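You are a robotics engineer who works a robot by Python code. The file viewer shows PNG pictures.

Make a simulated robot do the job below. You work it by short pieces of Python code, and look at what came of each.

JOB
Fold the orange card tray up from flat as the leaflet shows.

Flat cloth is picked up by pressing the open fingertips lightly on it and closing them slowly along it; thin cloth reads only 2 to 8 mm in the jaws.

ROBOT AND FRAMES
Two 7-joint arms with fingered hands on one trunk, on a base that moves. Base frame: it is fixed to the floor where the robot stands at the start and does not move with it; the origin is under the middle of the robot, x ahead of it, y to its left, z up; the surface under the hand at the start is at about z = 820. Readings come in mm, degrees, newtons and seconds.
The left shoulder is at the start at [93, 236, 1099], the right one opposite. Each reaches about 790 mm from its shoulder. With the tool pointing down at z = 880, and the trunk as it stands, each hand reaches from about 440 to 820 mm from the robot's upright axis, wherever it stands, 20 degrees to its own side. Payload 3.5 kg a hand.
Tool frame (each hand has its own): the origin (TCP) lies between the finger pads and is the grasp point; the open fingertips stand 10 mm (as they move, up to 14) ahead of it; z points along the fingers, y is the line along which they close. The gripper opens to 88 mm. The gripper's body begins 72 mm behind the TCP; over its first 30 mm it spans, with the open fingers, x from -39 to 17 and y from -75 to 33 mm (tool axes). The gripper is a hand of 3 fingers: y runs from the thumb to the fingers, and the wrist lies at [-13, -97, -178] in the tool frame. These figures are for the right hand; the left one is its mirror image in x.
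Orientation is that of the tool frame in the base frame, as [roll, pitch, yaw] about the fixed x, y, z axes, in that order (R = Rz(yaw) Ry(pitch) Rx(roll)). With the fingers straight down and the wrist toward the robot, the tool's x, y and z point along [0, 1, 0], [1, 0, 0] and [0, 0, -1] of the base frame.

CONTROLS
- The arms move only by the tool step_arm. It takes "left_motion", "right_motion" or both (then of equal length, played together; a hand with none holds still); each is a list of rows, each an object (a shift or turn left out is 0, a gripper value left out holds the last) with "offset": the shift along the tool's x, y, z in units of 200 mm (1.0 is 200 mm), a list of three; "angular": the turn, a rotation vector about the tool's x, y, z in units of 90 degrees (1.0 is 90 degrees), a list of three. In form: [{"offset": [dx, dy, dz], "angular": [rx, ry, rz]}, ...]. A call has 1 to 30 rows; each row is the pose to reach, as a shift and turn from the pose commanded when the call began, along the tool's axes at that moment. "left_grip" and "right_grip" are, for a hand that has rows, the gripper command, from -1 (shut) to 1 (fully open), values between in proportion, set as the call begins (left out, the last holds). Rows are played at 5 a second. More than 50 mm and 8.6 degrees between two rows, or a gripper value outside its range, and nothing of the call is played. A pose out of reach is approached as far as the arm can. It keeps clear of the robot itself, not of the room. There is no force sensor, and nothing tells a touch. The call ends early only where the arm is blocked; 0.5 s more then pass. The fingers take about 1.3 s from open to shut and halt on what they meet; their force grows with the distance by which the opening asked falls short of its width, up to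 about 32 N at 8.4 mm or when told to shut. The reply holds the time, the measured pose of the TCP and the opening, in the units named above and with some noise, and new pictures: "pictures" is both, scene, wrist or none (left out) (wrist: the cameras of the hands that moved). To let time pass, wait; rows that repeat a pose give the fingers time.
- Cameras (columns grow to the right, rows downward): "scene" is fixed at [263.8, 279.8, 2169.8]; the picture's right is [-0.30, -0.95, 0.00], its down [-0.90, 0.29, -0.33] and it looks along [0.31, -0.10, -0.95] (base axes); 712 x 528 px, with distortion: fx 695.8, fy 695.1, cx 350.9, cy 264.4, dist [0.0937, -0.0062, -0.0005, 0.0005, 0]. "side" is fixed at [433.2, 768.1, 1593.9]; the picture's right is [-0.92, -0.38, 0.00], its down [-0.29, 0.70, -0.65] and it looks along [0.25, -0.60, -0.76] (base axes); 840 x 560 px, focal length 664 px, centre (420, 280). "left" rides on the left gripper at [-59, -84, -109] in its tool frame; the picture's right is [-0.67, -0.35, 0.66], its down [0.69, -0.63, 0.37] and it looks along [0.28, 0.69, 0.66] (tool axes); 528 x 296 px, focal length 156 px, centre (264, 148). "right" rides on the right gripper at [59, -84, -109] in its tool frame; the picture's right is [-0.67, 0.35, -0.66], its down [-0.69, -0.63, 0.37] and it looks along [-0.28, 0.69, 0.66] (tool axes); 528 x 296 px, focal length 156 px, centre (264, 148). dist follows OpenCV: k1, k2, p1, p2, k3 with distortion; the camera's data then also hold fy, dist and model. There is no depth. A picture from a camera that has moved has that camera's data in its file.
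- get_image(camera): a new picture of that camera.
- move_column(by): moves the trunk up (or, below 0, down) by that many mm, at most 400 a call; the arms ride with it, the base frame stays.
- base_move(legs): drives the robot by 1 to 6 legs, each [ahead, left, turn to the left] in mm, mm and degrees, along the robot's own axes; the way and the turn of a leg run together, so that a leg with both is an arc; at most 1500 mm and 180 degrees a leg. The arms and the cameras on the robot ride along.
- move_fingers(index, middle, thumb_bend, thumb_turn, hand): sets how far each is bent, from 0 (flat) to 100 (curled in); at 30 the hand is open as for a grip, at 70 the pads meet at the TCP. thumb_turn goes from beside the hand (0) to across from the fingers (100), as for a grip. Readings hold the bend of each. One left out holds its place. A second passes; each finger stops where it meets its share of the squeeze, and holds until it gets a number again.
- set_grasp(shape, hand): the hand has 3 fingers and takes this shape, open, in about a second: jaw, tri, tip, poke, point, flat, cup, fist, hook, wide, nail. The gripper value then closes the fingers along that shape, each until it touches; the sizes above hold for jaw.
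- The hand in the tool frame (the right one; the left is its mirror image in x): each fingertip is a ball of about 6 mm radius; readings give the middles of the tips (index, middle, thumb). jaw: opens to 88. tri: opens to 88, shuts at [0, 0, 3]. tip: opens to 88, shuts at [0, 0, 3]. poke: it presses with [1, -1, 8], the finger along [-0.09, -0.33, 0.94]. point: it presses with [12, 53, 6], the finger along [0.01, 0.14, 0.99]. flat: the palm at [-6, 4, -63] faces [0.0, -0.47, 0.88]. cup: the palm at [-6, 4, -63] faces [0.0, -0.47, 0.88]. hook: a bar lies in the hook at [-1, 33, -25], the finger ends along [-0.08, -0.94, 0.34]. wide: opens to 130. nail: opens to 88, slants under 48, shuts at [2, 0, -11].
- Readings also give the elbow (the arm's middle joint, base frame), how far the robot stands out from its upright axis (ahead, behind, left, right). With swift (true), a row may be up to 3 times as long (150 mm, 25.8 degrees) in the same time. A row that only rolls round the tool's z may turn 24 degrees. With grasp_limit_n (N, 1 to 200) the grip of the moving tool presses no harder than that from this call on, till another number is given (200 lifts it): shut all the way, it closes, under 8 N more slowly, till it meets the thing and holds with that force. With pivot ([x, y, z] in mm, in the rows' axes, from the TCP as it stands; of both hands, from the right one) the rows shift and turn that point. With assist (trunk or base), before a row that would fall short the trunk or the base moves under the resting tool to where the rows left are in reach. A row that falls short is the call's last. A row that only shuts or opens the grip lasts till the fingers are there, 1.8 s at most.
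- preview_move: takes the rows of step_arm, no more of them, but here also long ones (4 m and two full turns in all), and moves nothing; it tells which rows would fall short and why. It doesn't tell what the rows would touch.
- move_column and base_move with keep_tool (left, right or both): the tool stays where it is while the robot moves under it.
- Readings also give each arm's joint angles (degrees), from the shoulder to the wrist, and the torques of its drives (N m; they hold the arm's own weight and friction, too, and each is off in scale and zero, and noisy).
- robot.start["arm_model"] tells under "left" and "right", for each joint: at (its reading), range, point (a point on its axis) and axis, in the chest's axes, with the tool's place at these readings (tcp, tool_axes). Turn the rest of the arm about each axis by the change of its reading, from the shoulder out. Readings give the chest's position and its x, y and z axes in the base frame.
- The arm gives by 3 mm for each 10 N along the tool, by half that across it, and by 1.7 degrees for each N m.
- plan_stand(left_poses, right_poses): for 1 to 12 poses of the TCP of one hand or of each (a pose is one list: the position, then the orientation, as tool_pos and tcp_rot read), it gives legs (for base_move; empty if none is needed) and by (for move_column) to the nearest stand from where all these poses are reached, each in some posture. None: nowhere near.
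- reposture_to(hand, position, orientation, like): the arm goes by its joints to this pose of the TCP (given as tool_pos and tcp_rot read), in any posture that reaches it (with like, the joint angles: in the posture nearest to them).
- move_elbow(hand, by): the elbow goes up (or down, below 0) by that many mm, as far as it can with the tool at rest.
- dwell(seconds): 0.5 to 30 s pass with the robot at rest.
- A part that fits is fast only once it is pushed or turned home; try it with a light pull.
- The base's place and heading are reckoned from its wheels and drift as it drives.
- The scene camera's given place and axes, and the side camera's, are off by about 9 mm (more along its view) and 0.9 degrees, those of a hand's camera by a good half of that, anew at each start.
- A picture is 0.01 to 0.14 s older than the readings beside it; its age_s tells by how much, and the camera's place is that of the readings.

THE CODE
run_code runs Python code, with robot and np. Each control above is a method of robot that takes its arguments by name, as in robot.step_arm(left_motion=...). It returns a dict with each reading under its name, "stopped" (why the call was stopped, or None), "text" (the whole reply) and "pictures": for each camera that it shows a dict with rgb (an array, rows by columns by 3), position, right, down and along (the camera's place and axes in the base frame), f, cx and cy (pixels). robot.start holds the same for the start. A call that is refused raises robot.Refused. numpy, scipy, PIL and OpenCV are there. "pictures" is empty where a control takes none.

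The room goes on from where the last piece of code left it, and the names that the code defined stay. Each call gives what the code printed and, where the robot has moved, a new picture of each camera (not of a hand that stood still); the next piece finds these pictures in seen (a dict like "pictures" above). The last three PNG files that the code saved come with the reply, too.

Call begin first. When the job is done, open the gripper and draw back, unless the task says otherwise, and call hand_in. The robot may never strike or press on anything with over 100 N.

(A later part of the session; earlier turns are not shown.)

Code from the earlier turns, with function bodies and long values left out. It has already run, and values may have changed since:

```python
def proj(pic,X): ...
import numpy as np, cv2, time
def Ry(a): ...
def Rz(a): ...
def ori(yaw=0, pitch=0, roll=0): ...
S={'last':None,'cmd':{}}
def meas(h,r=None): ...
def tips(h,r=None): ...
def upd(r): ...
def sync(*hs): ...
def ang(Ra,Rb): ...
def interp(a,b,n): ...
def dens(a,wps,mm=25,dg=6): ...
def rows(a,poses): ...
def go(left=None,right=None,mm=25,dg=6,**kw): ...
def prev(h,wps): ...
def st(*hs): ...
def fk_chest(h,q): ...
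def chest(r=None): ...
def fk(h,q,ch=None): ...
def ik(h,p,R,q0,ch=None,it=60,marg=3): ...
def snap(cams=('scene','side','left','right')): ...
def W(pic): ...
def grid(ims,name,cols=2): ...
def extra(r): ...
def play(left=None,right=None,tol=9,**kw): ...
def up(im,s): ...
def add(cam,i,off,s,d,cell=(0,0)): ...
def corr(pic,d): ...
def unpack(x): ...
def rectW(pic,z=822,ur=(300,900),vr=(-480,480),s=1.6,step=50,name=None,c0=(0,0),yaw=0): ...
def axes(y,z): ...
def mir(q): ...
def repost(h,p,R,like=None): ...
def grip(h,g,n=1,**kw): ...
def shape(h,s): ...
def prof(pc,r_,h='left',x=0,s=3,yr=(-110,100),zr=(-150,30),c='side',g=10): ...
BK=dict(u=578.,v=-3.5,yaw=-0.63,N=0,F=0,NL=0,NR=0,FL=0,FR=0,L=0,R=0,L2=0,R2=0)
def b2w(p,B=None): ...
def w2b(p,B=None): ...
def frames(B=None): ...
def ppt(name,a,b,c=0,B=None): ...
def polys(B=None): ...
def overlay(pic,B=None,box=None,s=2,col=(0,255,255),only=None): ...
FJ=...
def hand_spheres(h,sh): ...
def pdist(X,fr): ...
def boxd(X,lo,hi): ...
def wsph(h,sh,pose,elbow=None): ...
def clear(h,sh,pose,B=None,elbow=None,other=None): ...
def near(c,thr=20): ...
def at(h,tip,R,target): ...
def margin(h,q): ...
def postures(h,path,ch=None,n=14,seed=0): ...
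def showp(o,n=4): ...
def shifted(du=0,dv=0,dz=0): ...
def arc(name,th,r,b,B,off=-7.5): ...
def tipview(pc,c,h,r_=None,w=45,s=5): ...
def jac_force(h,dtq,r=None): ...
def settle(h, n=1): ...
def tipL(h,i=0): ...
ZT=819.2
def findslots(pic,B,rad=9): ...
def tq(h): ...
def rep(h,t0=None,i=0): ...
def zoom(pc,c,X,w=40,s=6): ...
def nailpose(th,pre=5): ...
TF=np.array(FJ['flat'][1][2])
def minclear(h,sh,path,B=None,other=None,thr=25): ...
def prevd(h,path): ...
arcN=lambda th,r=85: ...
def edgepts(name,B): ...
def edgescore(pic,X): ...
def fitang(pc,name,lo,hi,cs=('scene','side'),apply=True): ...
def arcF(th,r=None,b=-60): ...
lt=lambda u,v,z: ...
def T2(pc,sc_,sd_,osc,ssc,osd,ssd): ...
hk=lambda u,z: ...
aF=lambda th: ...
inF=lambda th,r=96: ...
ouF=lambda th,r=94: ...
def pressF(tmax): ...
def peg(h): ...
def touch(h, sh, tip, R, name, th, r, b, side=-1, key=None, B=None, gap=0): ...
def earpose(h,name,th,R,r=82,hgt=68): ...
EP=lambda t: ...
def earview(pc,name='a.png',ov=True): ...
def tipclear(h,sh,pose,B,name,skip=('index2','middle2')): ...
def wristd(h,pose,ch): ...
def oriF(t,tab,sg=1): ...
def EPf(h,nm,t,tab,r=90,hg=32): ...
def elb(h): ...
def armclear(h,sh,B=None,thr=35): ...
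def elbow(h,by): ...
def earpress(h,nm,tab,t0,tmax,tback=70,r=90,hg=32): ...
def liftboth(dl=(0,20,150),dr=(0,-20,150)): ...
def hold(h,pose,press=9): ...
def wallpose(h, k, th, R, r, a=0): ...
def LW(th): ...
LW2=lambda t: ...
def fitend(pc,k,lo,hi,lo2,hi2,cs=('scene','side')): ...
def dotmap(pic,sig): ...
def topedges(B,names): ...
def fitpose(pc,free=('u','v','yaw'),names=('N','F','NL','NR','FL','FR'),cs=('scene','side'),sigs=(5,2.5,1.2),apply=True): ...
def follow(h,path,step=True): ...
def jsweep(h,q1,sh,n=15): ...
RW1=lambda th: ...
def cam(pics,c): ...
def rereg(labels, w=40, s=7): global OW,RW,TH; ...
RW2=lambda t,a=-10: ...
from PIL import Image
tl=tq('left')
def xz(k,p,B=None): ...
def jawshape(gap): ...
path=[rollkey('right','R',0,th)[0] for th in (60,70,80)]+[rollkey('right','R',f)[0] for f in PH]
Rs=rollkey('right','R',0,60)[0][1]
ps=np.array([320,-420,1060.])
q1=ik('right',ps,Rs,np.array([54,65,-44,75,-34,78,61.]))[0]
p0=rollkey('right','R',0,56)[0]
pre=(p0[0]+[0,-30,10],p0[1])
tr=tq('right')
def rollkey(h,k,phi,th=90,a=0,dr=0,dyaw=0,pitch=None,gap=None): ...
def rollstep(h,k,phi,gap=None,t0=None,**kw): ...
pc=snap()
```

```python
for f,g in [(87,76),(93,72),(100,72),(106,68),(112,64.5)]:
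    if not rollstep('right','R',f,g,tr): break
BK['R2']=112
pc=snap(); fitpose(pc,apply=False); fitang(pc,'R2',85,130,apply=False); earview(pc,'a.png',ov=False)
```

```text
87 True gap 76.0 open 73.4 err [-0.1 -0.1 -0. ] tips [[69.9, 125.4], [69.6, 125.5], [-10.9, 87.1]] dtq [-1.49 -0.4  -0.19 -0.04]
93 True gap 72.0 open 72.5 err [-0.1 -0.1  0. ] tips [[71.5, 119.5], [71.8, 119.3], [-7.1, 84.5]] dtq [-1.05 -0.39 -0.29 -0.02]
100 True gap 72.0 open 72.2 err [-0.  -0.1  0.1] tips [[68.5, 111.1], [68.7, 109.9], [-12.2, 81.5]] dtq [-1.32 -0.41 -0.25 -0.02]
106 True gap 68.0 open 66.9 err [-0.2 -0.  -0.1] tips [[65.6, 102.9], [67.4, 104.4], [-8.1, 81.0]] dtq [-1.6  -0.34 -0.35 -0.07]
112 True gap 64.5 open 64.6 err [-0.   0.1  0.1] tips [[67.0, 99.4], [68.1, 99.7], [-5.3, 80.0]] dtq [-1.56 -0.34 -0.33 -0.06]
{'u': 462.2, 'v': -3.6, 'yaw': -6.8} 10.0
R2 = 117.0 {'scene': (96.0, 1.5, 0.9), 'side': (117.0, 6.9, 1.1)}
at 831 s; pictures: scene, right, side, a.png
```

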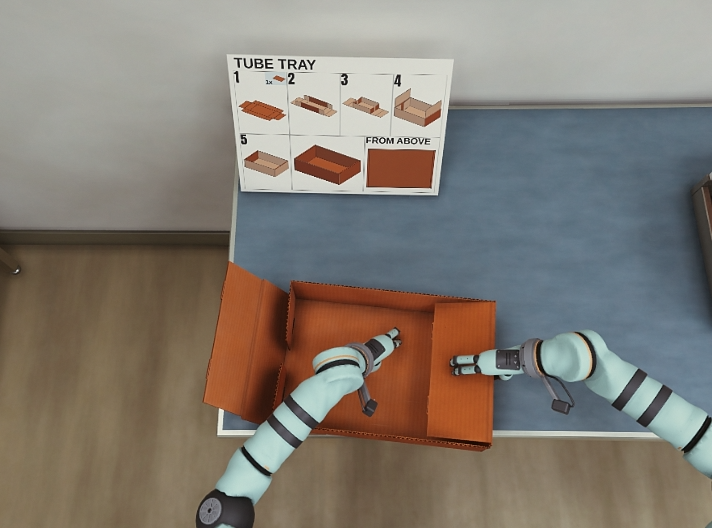

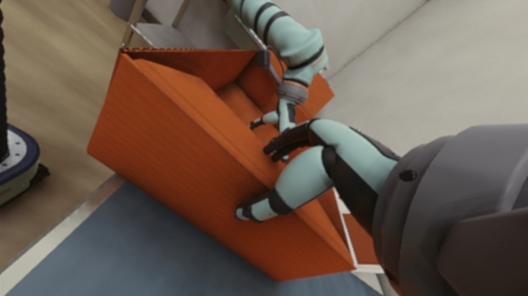

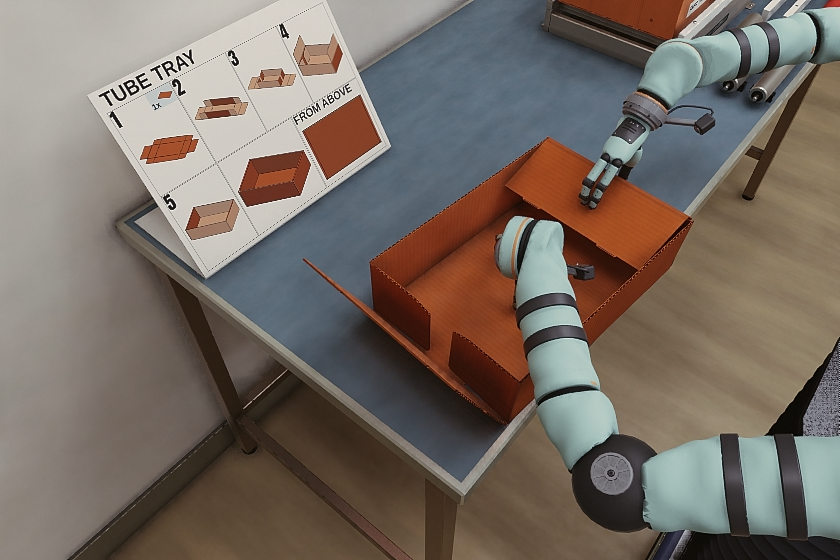

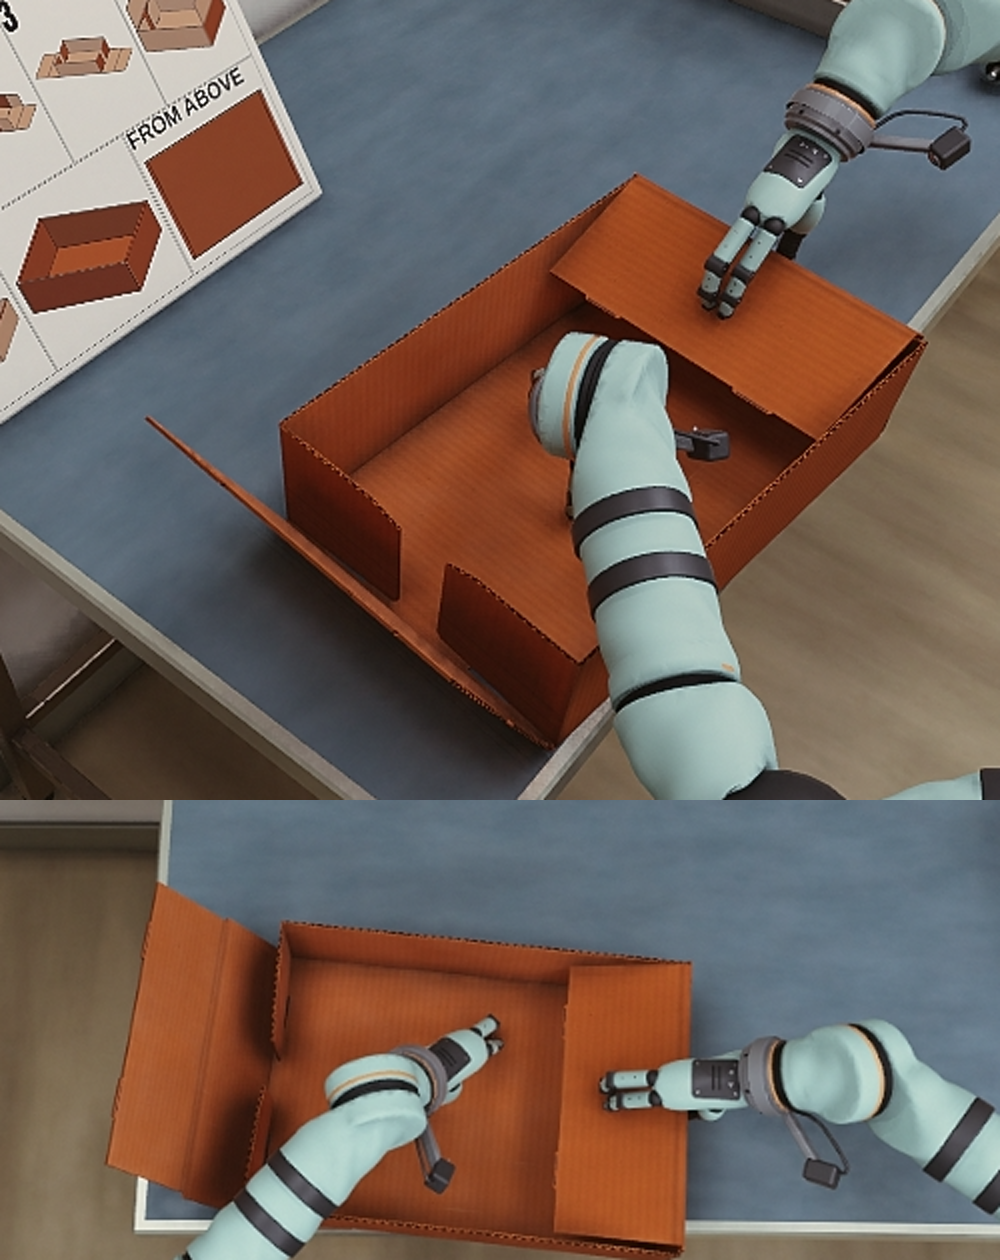

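```python
for f in (120,127,134,141,148,154,160):
    if not rollstep('right','R',f,None,tr): break
BK['R2']=160
pc=snap(); fitpose(pc,apply=False); fitang(pc,'R2',135,180,apply=False); earview(pc,'a.png',ov=False)
Image.fromarray(pc['left']['rgb']).resize((1584,888),Image.BICUBIC).save('b.png')
```

```text
120 True gap 60.5 open 55.3 err [-0. -0.  0.] tips [[60.0, 86.9], [60.6, 87.6], [-6.2, 75.5]] dtq [-1.45 -0.4  -0.37 -0.02]
127 True gap 56.3 open 57.5 err [ 0.2 -0.1 -0.1] tips [[58.6, 82.5], [60.0, 82.1], [-7.2, 74.2]] dtq [-1.59 -0.51 -0.22 -0.06]
134 True gap 51.6 open 49.5 err [ 0. -0. -0.] tips [[54.6, 76.8], [54.6, 76.4], [-6.8, 69.4]] dtq [-1.74 -0.4  -0.12 -0.06]
141 True gap 46.4 open 45.9 err [-0.  -0.  -0.1] tips [[51.4, 70.4], [52.3, 70.4], [-6.2, 65.2]] dtq [-1.62 -0.44 -0.28 -0.06]
148 True gap 40.7 open 37.8 err [ 0.  0. -0.] tips [[44.9, 63.0], [44.6, 64.8], [-6.5, 60.4]] dtq [-1.8  -0.52 -0.27 -0.08]
154 True gap 35.5 open 36.0 err [ 0.  0. -0.] tips [[39.4, 61.0], [39.5, 62.0], [-7.8, 59.5]] dtq [-1.85 -0.5  -0.19 -0.06]
160 True gap 30.0 open 29.6 err [-0.   0.1 -0.2] tips [[34.4, 58.5], [34.3, 59.3], [-7.0, 57.9]] dtq [-1.78 -0.43 -0.31 -0.05]
{'u': 462.2, 'v': -3.4, 'yaw': -6.8} 10.16
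R2 = 148.5 {'scene': (156.0, 2.3, 1.0), 'side': (148.5, 3.2, 1.3)}
at 860 s; pictures: scene, right, side, a.png, b.png
```

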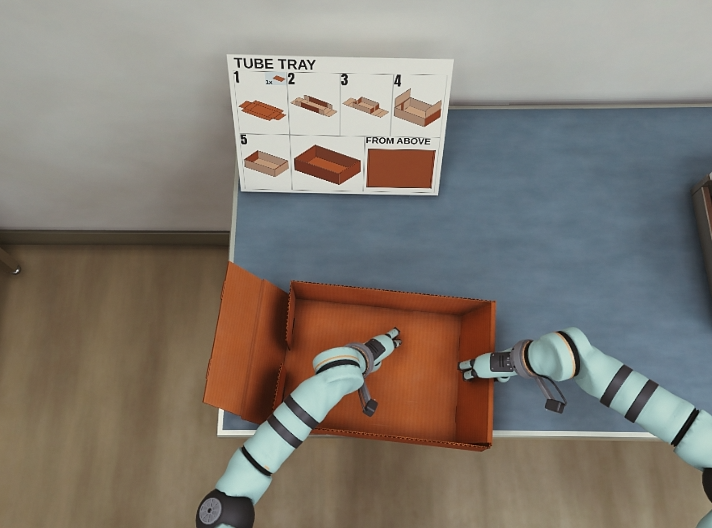

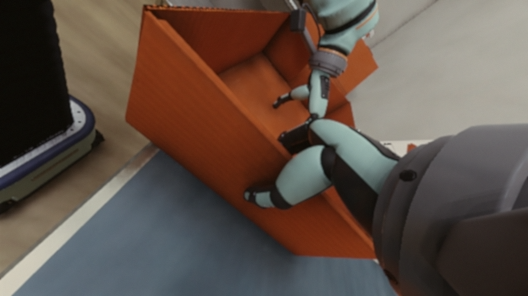

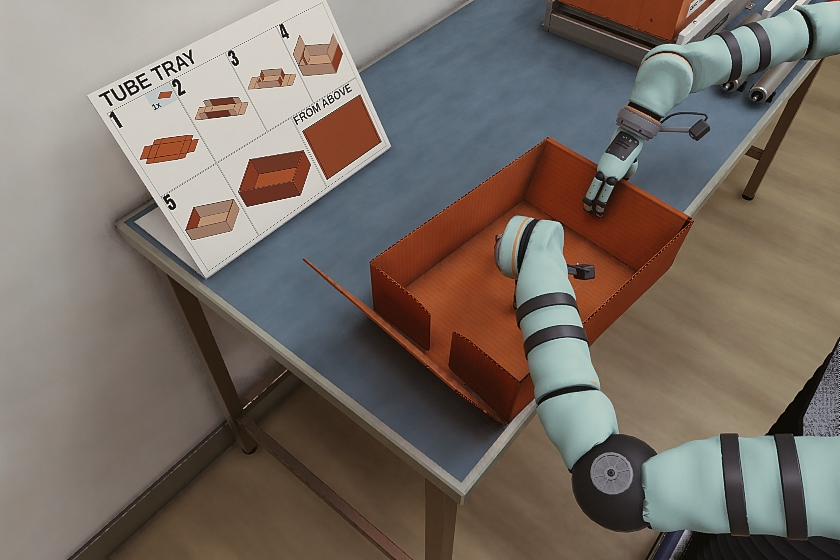

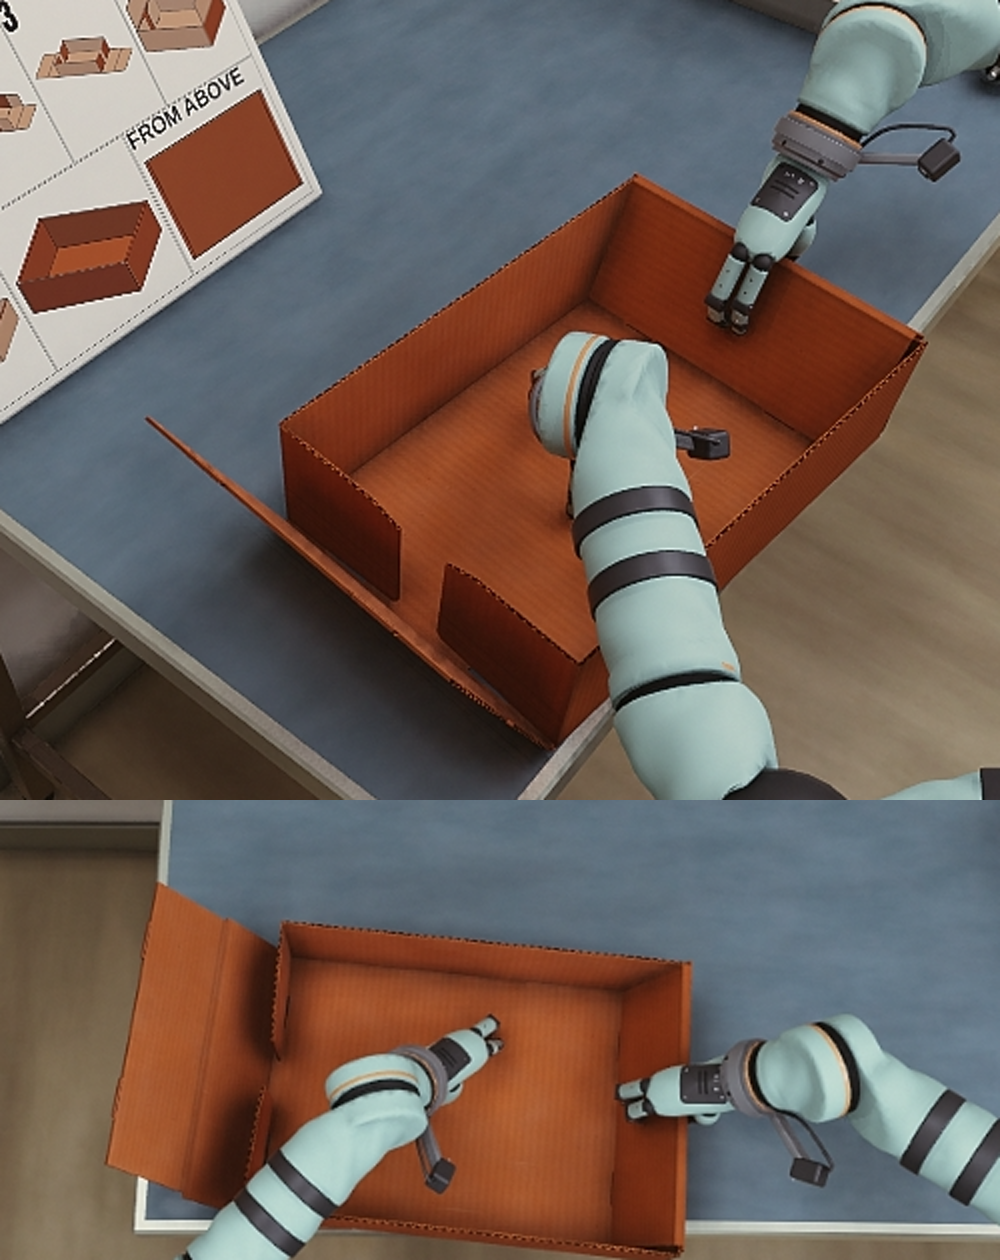

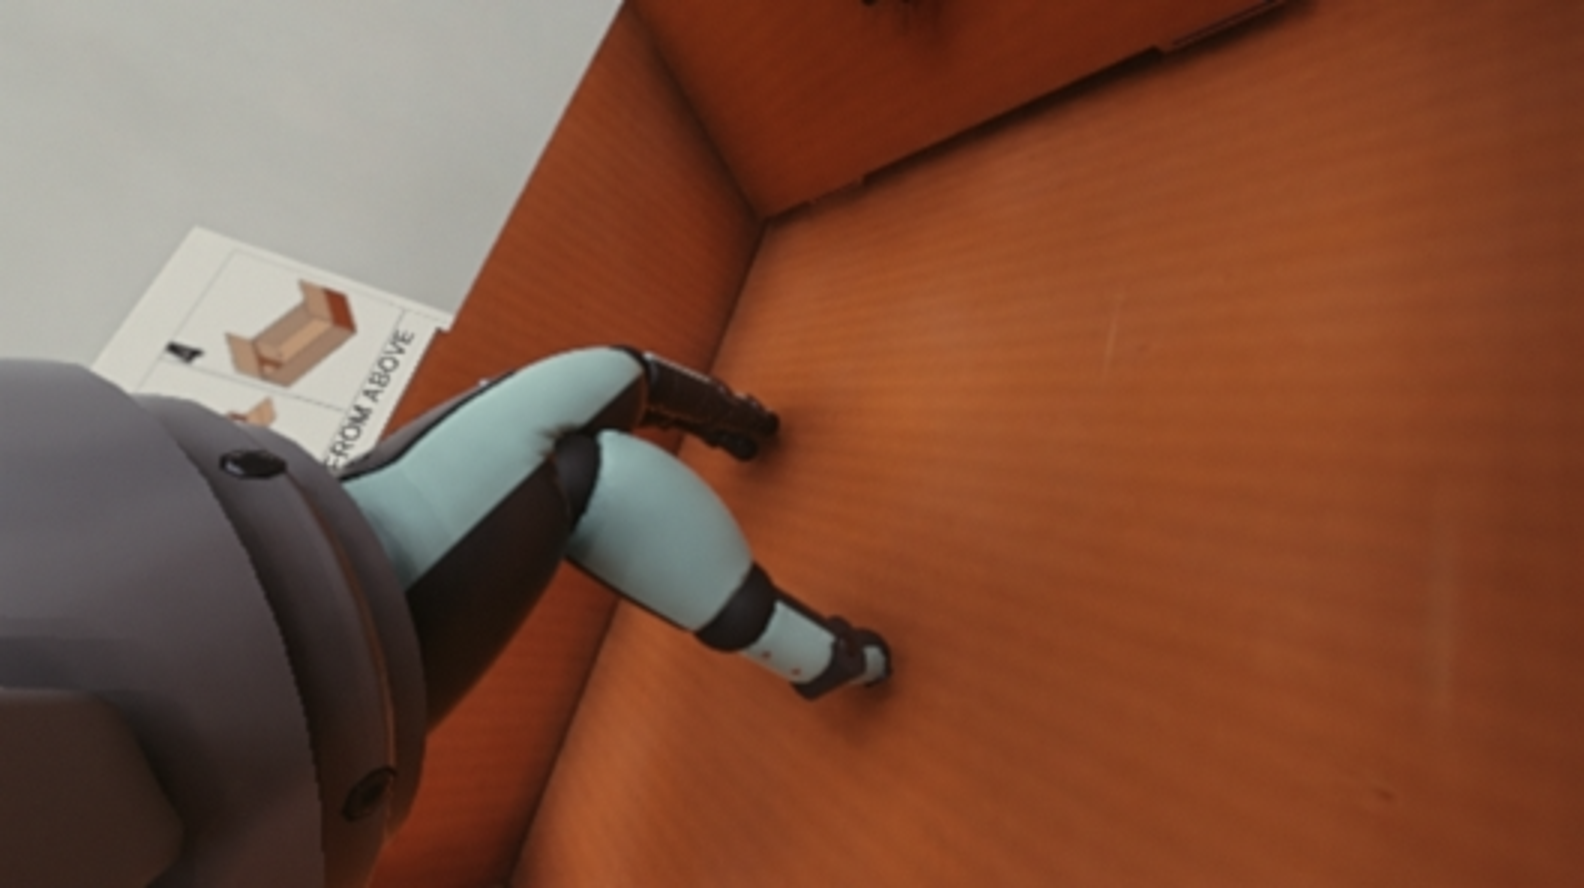

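```python
ims=[]
for f in (165,170,175,180):
    if not rollstep('right','R',f,None,tr): break
    pcl=snap(('left',)); ims.append(pcl['left']['rgb'][0:90,200:480])
BK['R2']=180
pc=snap(); fitpose(pc,apply=False); earview(pc,'a.png',ov=False)
im=np.vstack(ims); Image.fromarray(im).resize((im.shape[1]*4,im.shape[0]*4),Image.BICUBIC).save('b.png')
```

```text
165 True gap 25.2 open 23.3 err [0.4 0.5 0.1] tips [[29.9, 55.3], [29.8, 55.4], [-7.1, 55.1]] dtq [-1.64 -0.41 -0.31 -0.07]
170 True gap 20.4 open 21.8 err [-0.2 -0.1  0. ] tips [[27.5, 54.5], [29.4, 55.8], [-4.9, 56.4]] dtq [-1.8  -0.43  0.12 -0.01]
175 True gap 15.5 open 20.6 err [-0.2  0.1 -0. ] tips [[25.3, 55.1], [26.1, 56.4], [-5.8, 55.5]] dtq [-3.   -1.35  0.3  -0.13]
180 True gap 10.5 open 18.8 err [-0.  -0.1 -0. ] tips [[22.6, 55.2], [23.3, 56.7], [-7.0, 55.9]] dtq [-2.47 -1.61  0.98 -0.21]
{'u': 461.6, 'v': -5.0, 'yaw': -6.6} 10.14
at 881 s; pictures: scene, right, side, a.png, b.png
```

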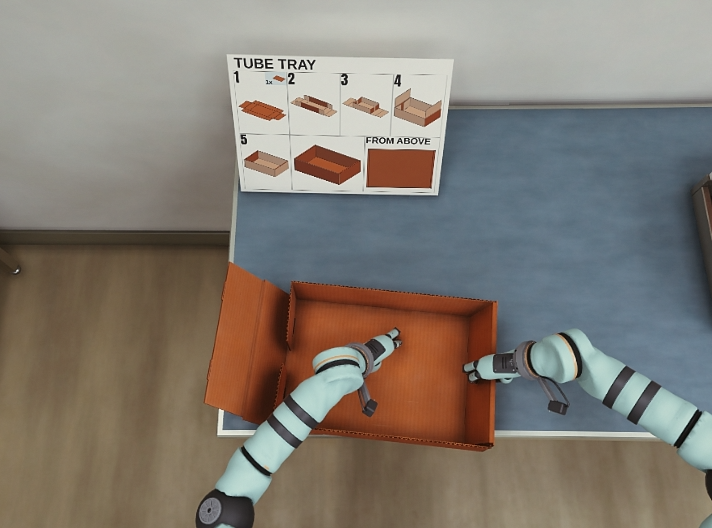

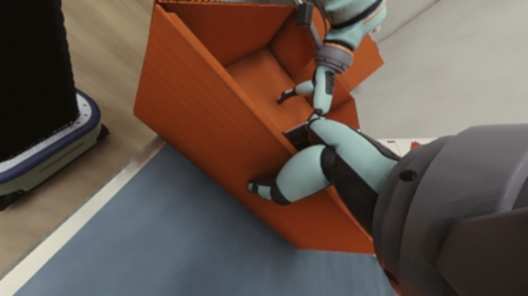

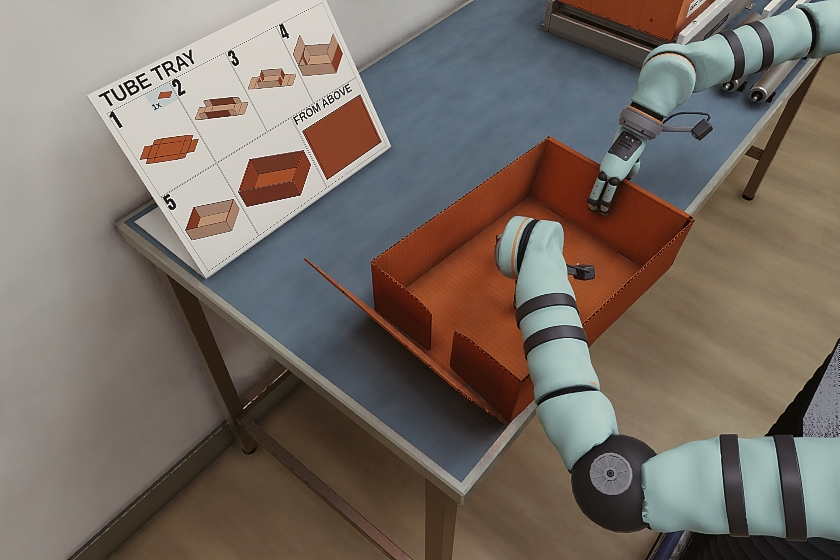

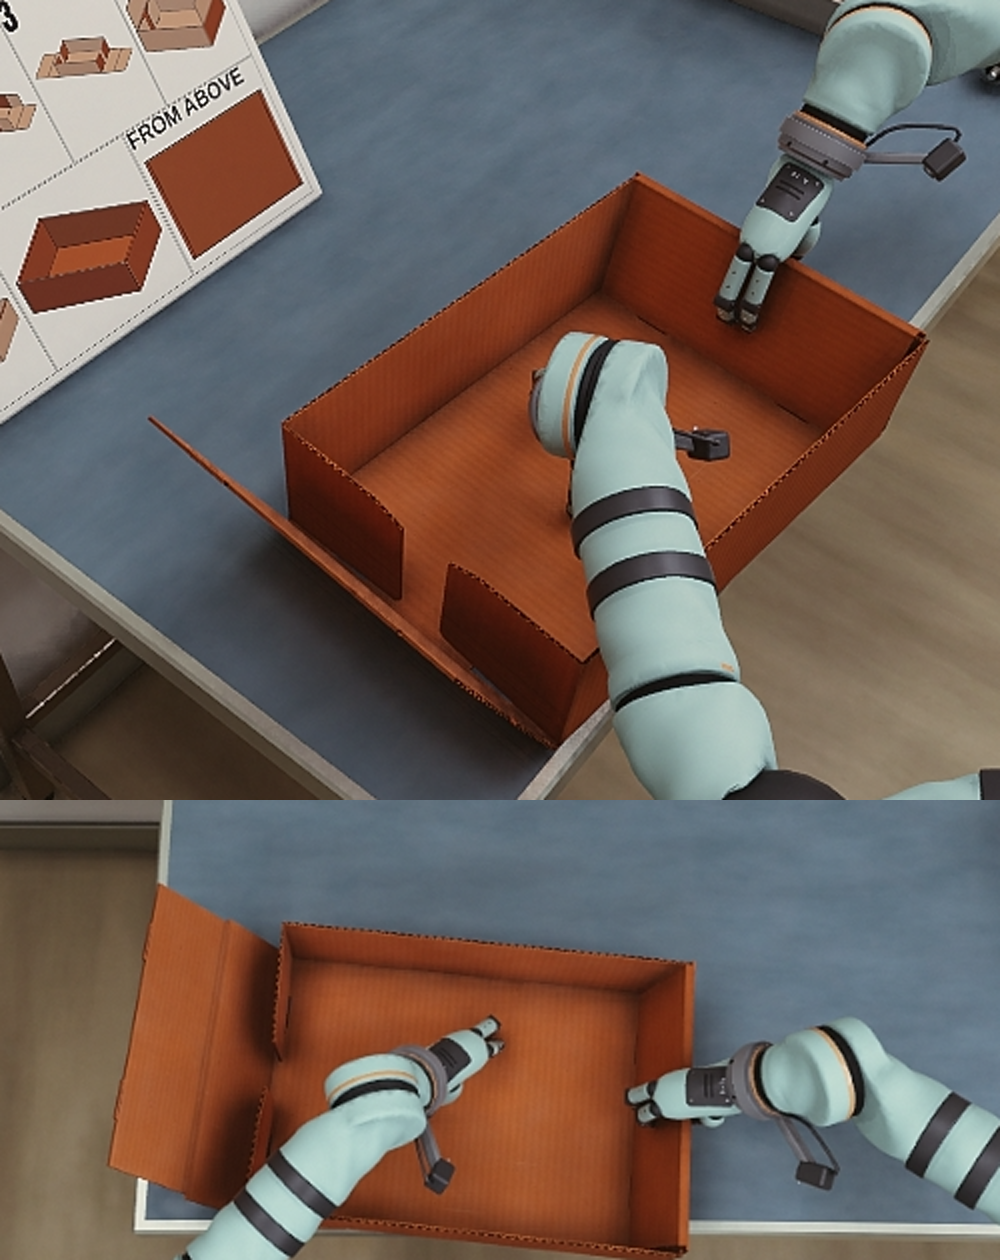

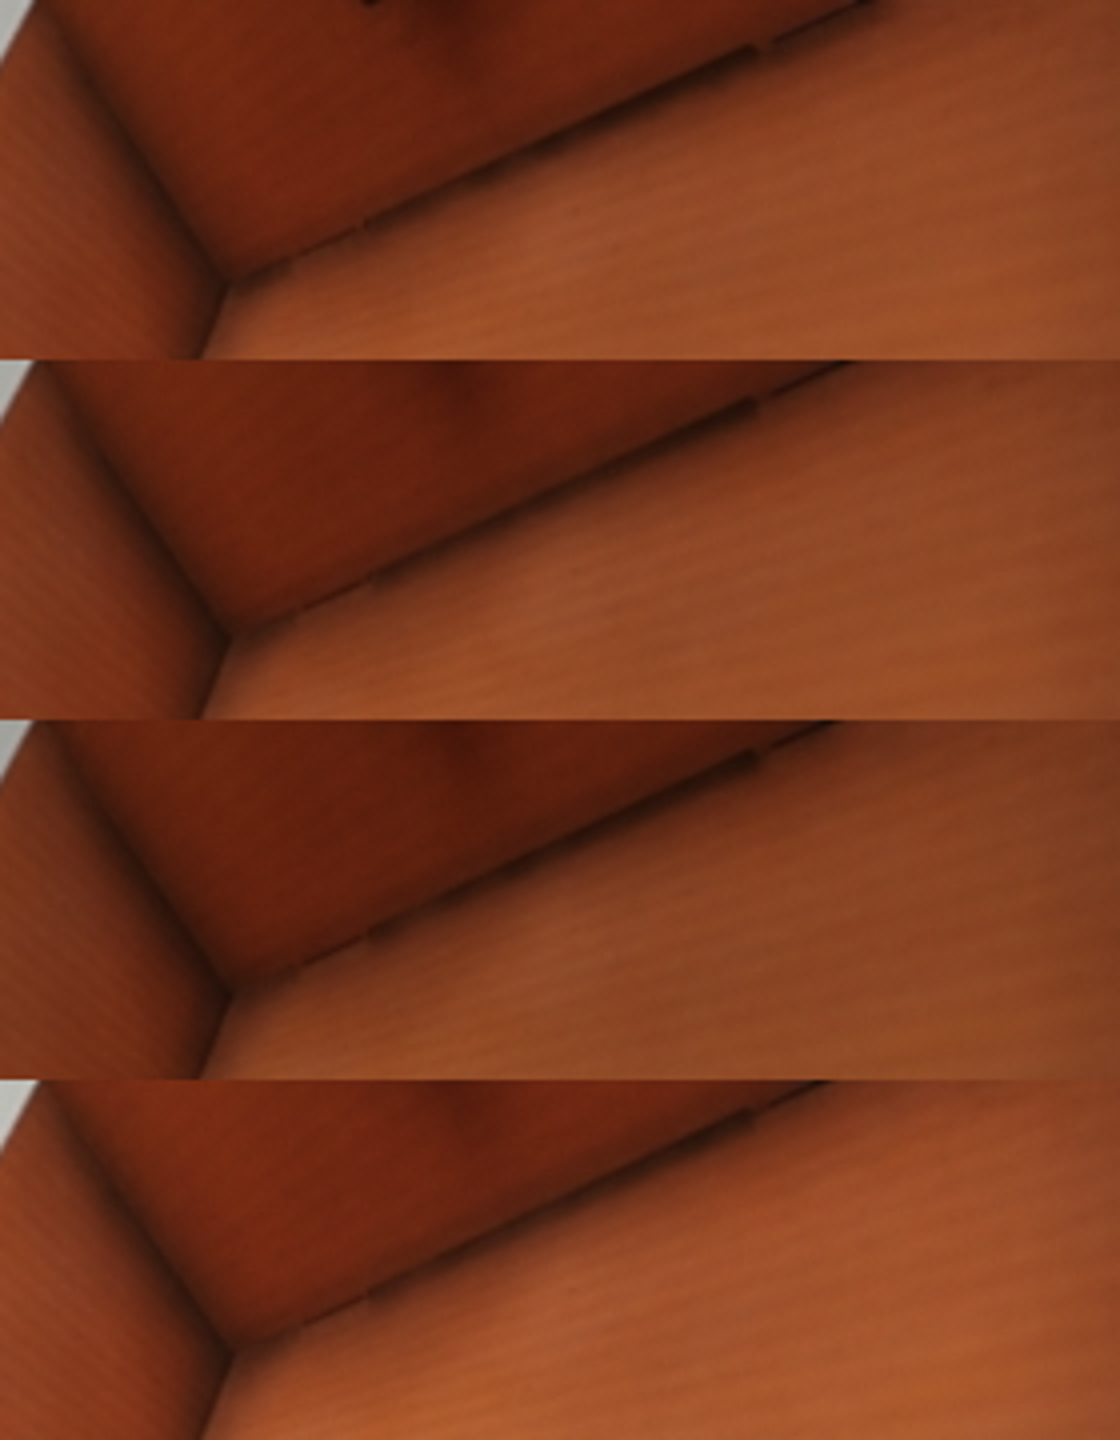

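```python
def pinchpose(h,k,x,z,pitch,a=0):
    sg=1 if k=='L' else -1
    R=ori(BK['yaw']+(90 if k=='R' else -90),pitch)
    c=b2w([a,sg*(193.5-x),0]); c[2]=ZT+z
    xo=-2 if h=='right' else 2
    return (c-R@np.array([xo,0,2.5]),R)
def pst(h,k,t0):
    settle(h); tp=tips(h); r=S['last']
    print('open',r[h+'_opening'],'tips',[xz(k,np.array(t)).round(1).tolist() for t in tp],'dtq',(tq(h)-t0).round(2),'bend',r[h+'_bend'])
fitpose(pc)
print(xz('R',S['cmd']['right'][0]))
pst('right','R',tr)
go(right=pinchpose('right','R',8.5,55.5,0),mm=3); pst('right','R',tr)
for pt in (3,6):
    go(right=pinchpose('right','R',8.5,55.5,pt),mm=3,dg=2); pst('right','R',tr)
pc=snap(); fitpose(pc,apply=False)
im=pc['left']['rgb'][0:90,200:480]; Image.fromarray(im).resize((im.shape[1]*4,im.shape[0]*4),Image.BICUBIC).save('b.png')
```

```text
{'u': 461.6, 'v': -5.0, 'yaw': -6.6} 10.14
[ 7.516682 58.      ]
open 18.6 tips [[23.4, 55.4], [25.0, 55.4], [-4.9, 55.7]] dtq [-1.78 -3.33 -4.15 -2.77 -1.49  0.87 -0.1 ] bend [61.0, 61.0, 63.0, 100.0]
open 18.2 tips [[23.4, 54.8], [23.4, 55.1], [-4.6, 55.7]] dtq [-0.84 -3.71 -3.28 -3.29 -1.59  0.29 -0.13] bend [62.0, 62.0, 63.0, 100.0]
open 18.0 tips [[21.0, 55.6], [20.3, 55.7], [-7.0, 54.9]] dtq [ 0.86 -4.21 -2.48 -3.44 -1.25 -0.34 -0.18] bend [63.0, 63.0, 63.0, 100.0]
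open 17.4 tips [[19.1, 56.7], [19.8, 57.7], [-4.9, 54.2]] dtq [ 2.07 -7.31 -0.37 -2.4  -0.69 -0.99 -0.16] bend [66.0, 65.0, 63.0, 100.0]
{'u': 462.1, 'v': -6.1, 'yaw': -6.2} 10.08
at 898 s; pictures: scene, right, side, b.png
```

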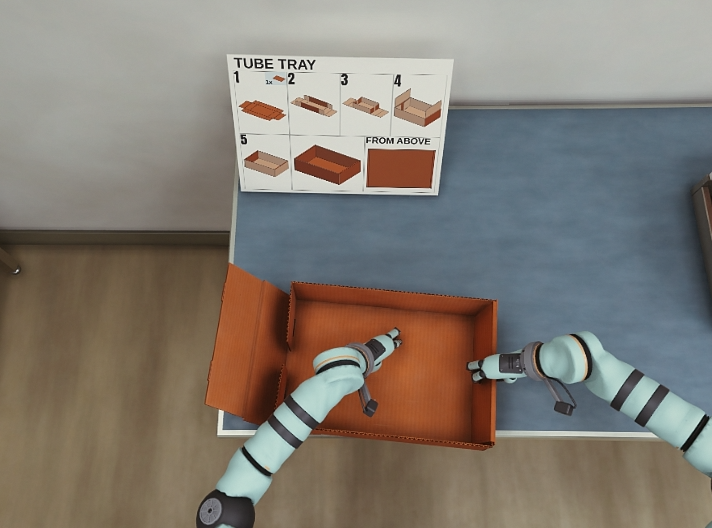

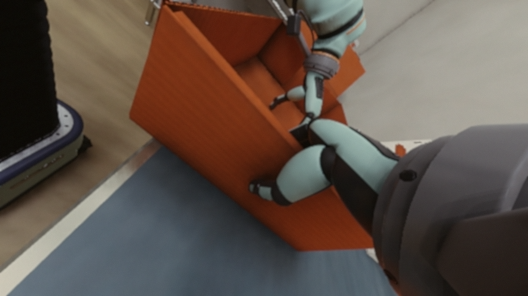

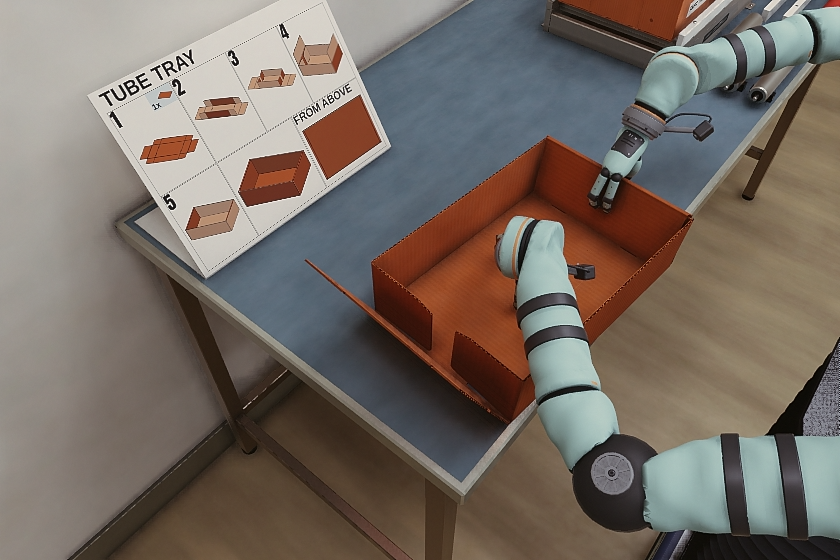

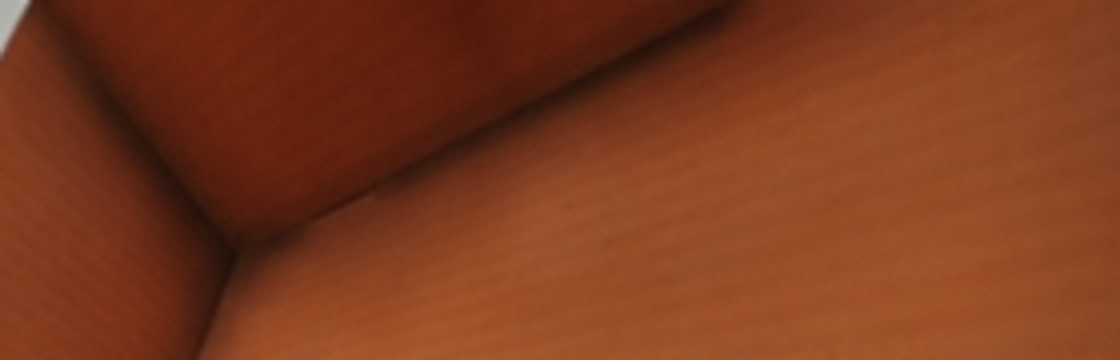

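```python
fitpose(pc)
import cv2
def lineview(pc,c,k,xs,name=None,s=6,box=None,z=2.8):
    pic=cam(pc,c); sg=1 if k=='L' else -1
    im=pc[c]['rgb']
    P=np.array([proj(pic,b2w([a,sg*(193.5-x),0])+[0,0,z-1.4]) for x in (0,30) for a in (-125,125)]).reshape(-1,2)
    if box is None:
        box=(int(max(0,P[:,0].min()-15)),int(max(0,P[:,1].min()-25)),int(min(im.shape[1],P[:,0].max()+15)),int(min(im.shape[0],P[:,1].max()+15)))
    sub=np.array(Image.fromarray(im).crop(box).resize(((box[2]-box[0])*s,(box[3]-box[1])*s),Image.BICUBIC)).astype(float)
    sub=np.clip(255*(sub/255)**0.7*1.1,0,255).astype(np.uint8).copy()
    cols=[(0,255,255),(0,255,0),(255,255,0),(255,255,255)]
    for x,col in zip(xs,cols):
        for a in (-120,-100,-85,-52,-30,0,30,52,85,100,120):
            q=np.array(proj(pic,b2w([a,sg*(193.5-x),0])+[0,0,z-1.4])).ravel()
            cv2.circle(sub,(int((q[0]+.5-box[0])*s),int((q[1]+.5-box[1])*s)),2,col,-1)
    if name: Image.fromarray(sub).save(name)
    return sub
lineview(pc,'side','R',(8.9,20),'a.png',s=8)
lineview(pc,'left','R',(8.9,20),'b.png',s=5)
lineview(pc,'scene','R',(8.9,20),'c.png',s=7)
```

```text
{'u': 462.1, 'v': -6.1, 'yaw': -6.2} 10.08
at 898 s; pictures: a.png, b.png, c.png
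```

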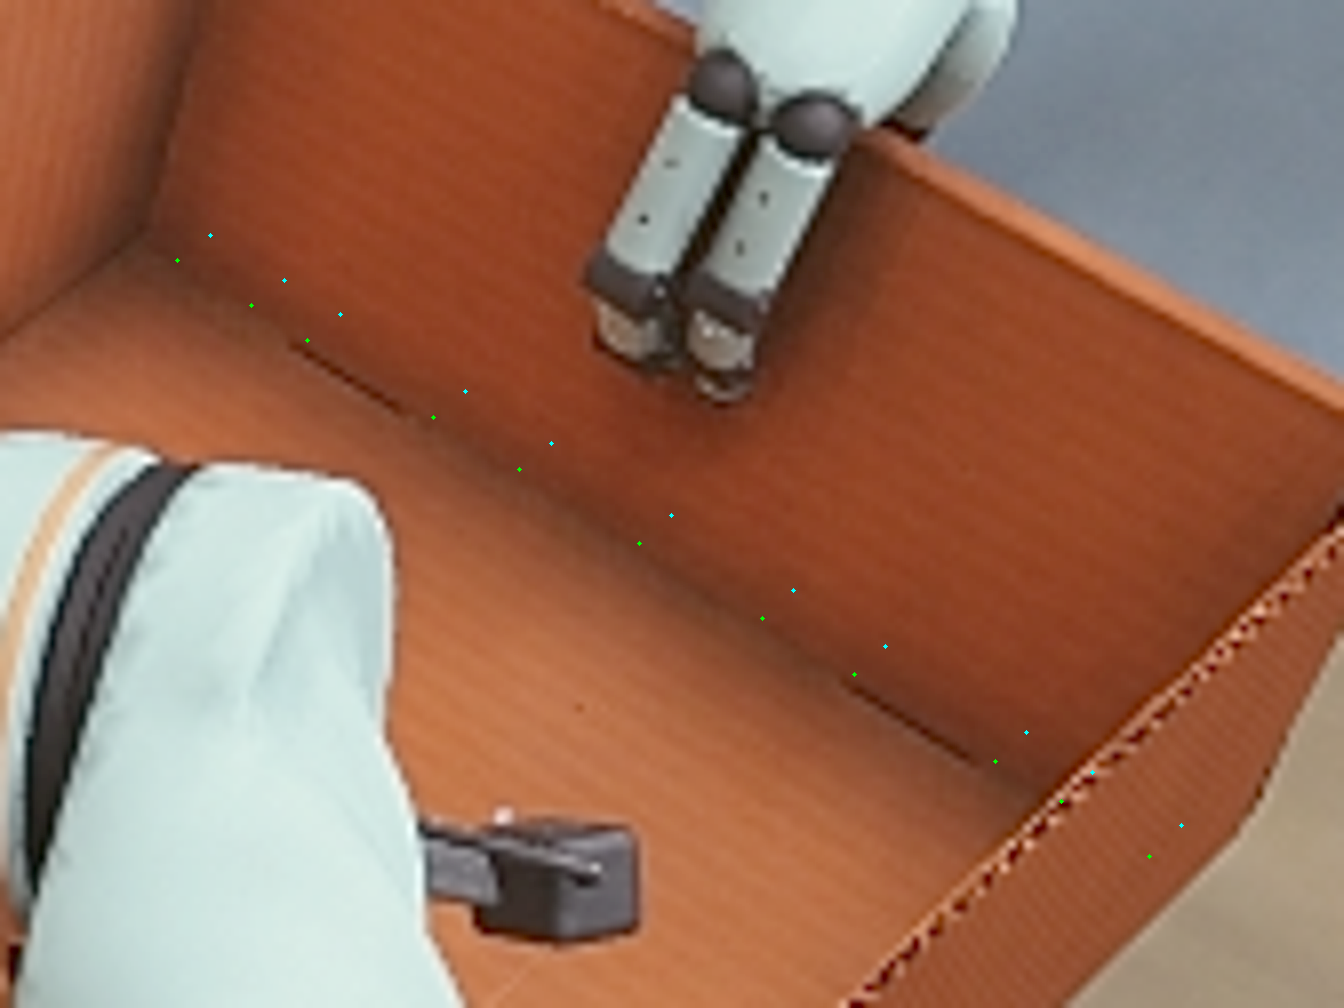

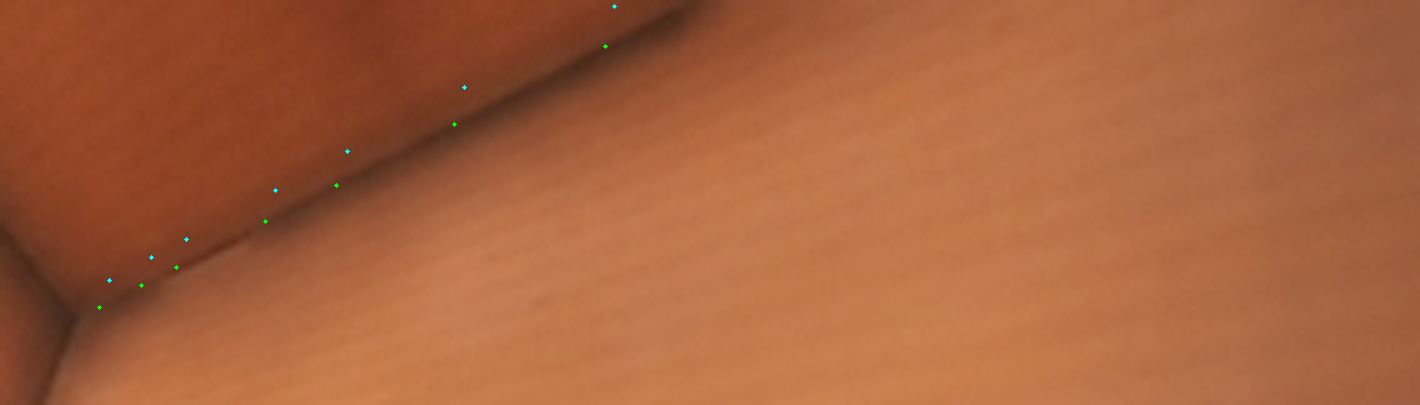

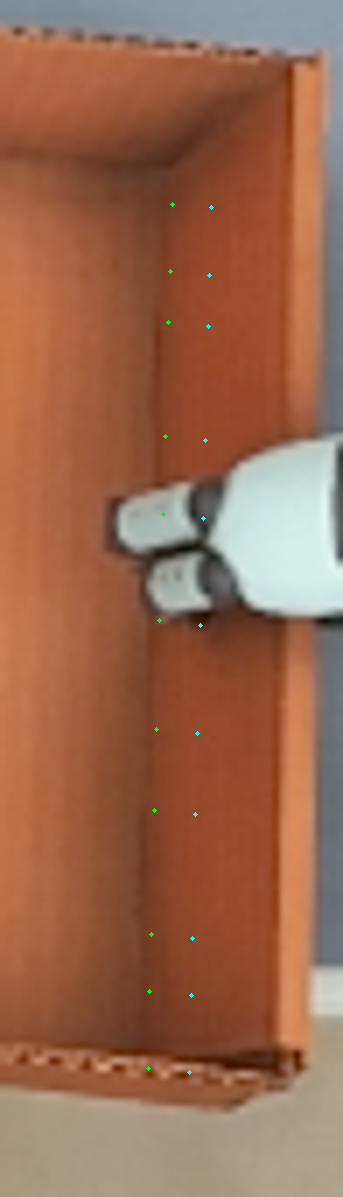

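```python
BK['R2']=173
def pushpose(h,k,x,z,a,yaw,pitch):
    sg=1 if k=='L' else -1
    c=b2w([a,sg*(193.5-x),0]); c[2]=ZT+z
    return at(h,TF,ori(yaw,pitch),c)
FJ['tmp']=jawshape(14)
for yaw,pt,a in [(-65,0,45),(-75,0,30),(-75,-5,30),(-85,0,20),(-75,0,10)]:
    ps=pushpose('left','R',28,16,a,yaw,pt)
    try:
        c=clear('left','flat',ps,BK,other=('tmp',S['cmd']['right']))
    except Exception as e:
        print('err',e); c=clear('left','flat',ps,BK)
    res=ik('left',ps[0],ps[1],np.array(S['last']['left_joint angles']))
    print(yaw,pt,a,near(c,45),res[0].round(),res[2][3].round())
```

```text
[  9.   90.  -16.6] (h, sh, pose, elbow=None)
err string indices must be integers, not 'NoneType'
-65 0 45 {'base': (7.2, 'middle2'), 'N': (2.6, 'cam'), 'NR': (29.2, 'thumb2'), 'FR': (8.5, 'index2'), 'R': (18.5, 'index2'), 'R2': (-0.2, 'index2'), 'table': (10.0, 'middle2')} [ 68.  32. -48.  81.  90. -73.   6.] [220. 206. 968.]
err string indices must be integers, not 'NoneType'
-75 0 30 {'base': (7.2, 'middle2'), 'N': (10.0, 'cam'), 'NR': (31.6, 'index2'), 'FR': (11.1, 'middle2'), 'R': (20.6, 'middle2'), 'R2': (1.4, 'middle2'), 'table': (10.0, 'middle2')} [ 68.  32. -47.  77.  99. -77.  -8.] [222. 205. 971.]
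err string indices must be integers, not 'NoneType'
-75 -5 30 {'base': (7.2, 'middle2'), 'N': (17.7, 'cam'), 'NR': (31.5, 'index2'), 'FR': (11.1, 'middle2'), 'R': (20.6, 'middle2'), 'R2': (1.4, 'middle2'), 'table': (10.0, 'middle2')} [ 72.  31. -49.  76. 100. -82.  -3.] [231. 196. 986.]
err string indices must be integers, not 'NoneType'
-85 0 20 {'base': (7.2, 'middle2'), 'N': (26.3, 'cam'), 'NR': (27.6, 'index2'), 'FR': (10.5, 'middle2'), 'R': (20.6, 'middle2'), 'R2': (1.4, 'middle2'), 'table': (10.0, 'middle2')} [ 70.  30. -45.  70. 108. -82. -21.] [227. 192. 976.]
err string indices must be integers, not 'NoneType'
-75 0 10 {'base': (7.2, 'middle2'), 'N': (-9.7, 'cam'), 'NR': (19.0, 'index2'), 'FR': (13.8, 'middle2'), 'R': (20.6, 'middle2'), 'R2': (1.4, 'middle2'), 'table': (10.0, 'middle2')} [ 66.  34. -47.  84.  98. -76.  -4.] [215. 219. 967.]
at 898 s; pictures: none, as the robot has not moved
```

```python
w=wsph('right','tmp',S['cmd']['right'],elb('right')); print(type(w),len(w),w[0] if isinstance(w,list) else w)
```

```text
<class 'tuple'> 3 (array([[ 428.88674614, -170.70077202,  946.60079418],
       [ 429.17287173, -172.43070314,  937.18028245],
       [ 429.45899732, -174.16063425,  927.75977072],
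       [ 429.74512291, -175.89056537,  918.33925899],
       [ 430.0312485 , -177.62049648,  908.91874726],
       [ 430.0312485 , -177.62049648,  908.91874726],
       [ 430.60641194, -178.34539936,  902.15485194],
       [ 431.18157538, -179.07030224,  895.39095661],
       [ 431.75673883, -179.79520511,  888.62706129],
       [ 431.75673883, -179.79520511,  888.62706129],
       [ 432.54604209, -178.70726024,  884.05174029],
       [ 433.33534535, -177.61931536,  879.47641928],
       [ 434.12464861, -176.53137049,  874.90109828],
       [ 452.94702176, -171.58625301,  947.74929769],
       [ 453.16708752, -169.53027875,  937.25896802],
       [ 453.38715328, -167.4743045 ,  926.76863836],
       [ 453.60721905, -165.41833025,  916.2783087 ],
       [ 453.82728481, -163.36235599,  905.78797904],
       [ 453.82728481, -163.36235599,  905.78797904],
       [ 452.82029099, -166.14519849,  898.36659636],
       [ 451.81329717, -168.92804099,  890.94521367],
       [ 450.80630335, -171.71088348,  883.52383099],
       [ 450.80630335, -171.71088348,  883.52383099],
       [ 449.88792146, -173.79787393,  880.5938396 ],
       [ 448.96953957, -175.88486438,  877.66384821],
       [ 448.05115768, -177.97185483,  874.73385682],
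       [ 430.07925151, -221.30758457,  955.74018445],
       [ 430.69073025, -220.22179189,  945.59279941],
       [ 431.30220899, -219.1359992 ,  935.44541436],
       [ 431.91368773, -218.05020652,  925.29802931],
       [ 432.52516647, -216.96441384,  915.15064426],
       [ 432.52516647, -216.96441384,  915.15064426],
       [ 433.22272592, -213.72193546,  907.10047033],
       [ 433.92028536, -210.47945709,  899.0502964 ],
       [ 434.61784481, -207.23697871,  891.00012246],
       [ 434.61784481, -207.23697871,  891.00012246],
       [ 435.08704549, -205.99133279,  884.81575424],
       [ 435.55624617, -204.74568687,  878.63138603],
       [ 436.02544685, -203.50004095,  872.44701781],
       [ 431.00570279, -178.54930758,  951.88383424],
       [ 430.57999781, -193.1405242 ,  956.73565584],
       [ 430.15429284, -207.73174082,  961.58747744],
       [ 429.72858787, -222.32295744,  966.43929904],
       [ 429.30288289, -236.91417406,  971.29112064],
       [ 450.87245034, -180.85389496,  951.84892767],
       [ 450.44674537, -195.44511158,  956.70074927],
       [ 450.0210404 , -210.0363282 ,  961.55257087],
       [ 449.59533542, -224.62754482,  966.40439247],
       [ 449.16963045, -239.21876144,  971.25621407],
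       [ 442.81425503, -259.58062854,  990.30886668],
       [ 441.09890387, -274.63958012, 1008.2487971 ],
       [ 439.38355272, -289.6985317 , 1026.18872751],
       [ 437.66820156, -304.75748328, 1044.12865792],
       [ 408.72318995, -267.1380876 ,  994.26918168],
       [ 395.15878738, -271.18304437,  989.7254709 ],
       [ 381.59438481, -275.22800114,  985.18176013],
       [ 368.02998224, -279.27295791,  980.63804935],
       [ 365.80409092, -281.11678912,  981.44160039],
       [ 407.85592576, -331.49231964, 1053.33884965],
       [ 378.04364997, -358.227156  , 1062.54904137],
       [ 348.23137417, -384.96199235, 1071.7592331 ],
       [ 318.41909838, -411.69682871, 1080.96942482],
       [ 288.60682258, -438.43166506, 1090.17961655],
       [ 258.79454679, -465.16650142, 1099.38980827],
       [ 228.98227099, -491.90133778, 1108.6       ]]), array([ 9.        ,  8.5       ,  8.        ,  7.5       ,  7.        ,
        7.        ,  6.83333333,  6.66666667,  6.5       ,  6.5       ,
        6.33333333,  6.16666667,  6.        ,  9.        ,  8.5       ,
        8.        ,  7.5       ,  7.        ,  7.        ,  6.83333333,
        6.66666667,  6.5       ,  6.5       ,  6.33333333,  6.16666667,
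        6.        , 13.        , 12.5       , 12.        , 11.5       ,
       11.        ,  7.        ,  6.83333333,  6.66666667,  6.5       ,
        6.5       ,  6.33333333,  6.16666667,  6.        , 12.        ,
       13.25      , 14.5       , 15.75      , 17.        , 12.        ,
       13.25      , 14.5       , 15.75      , 17.        , 35.        ,
       38.66666667, 42.33333333, 46.        , 10.        , 10.        ,
       10.        , 10.        , 23.        , 48.        , 48.        ,
       48.        , 48.        , 48.        , 48.        , 48.        ]), ['index0', 'index0', 'index0', 'index0', 'index0', 'index1', 'index1', 'index1', 'index1', 'index2', 'index2', 'index2', 'index2', 'middle0', 'middle0', 'middle0', 'middle0', 'middle0', 'middle1', 'middle1', 'middle1', 'middle1', 'middle2', 'middle2', 'middle2', 'middle2', 'thumb0', 'thumb0', 'thumb0', 'thumb0', 'thumb0', 'thumb1', 'thumb1', 'thumb1', 'thumb1', 'thumb2', 'thumb2', 'thumb2', 'thumb2', 'palm', 'palm', 'palm', 'palm', 'palm', 'palm', 'palm', 'palm', 'palm', 'palm', 'wrist', 'wrist', 'wrist', 'wrist', 'cam', 'cam', 'cam', 'cam', 'cam', 'arm', 'arm', 'arm', 'arm', 'arm', 'arm', 'arm'])
at 898 s; pictures: none, as the robot has not moved
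```

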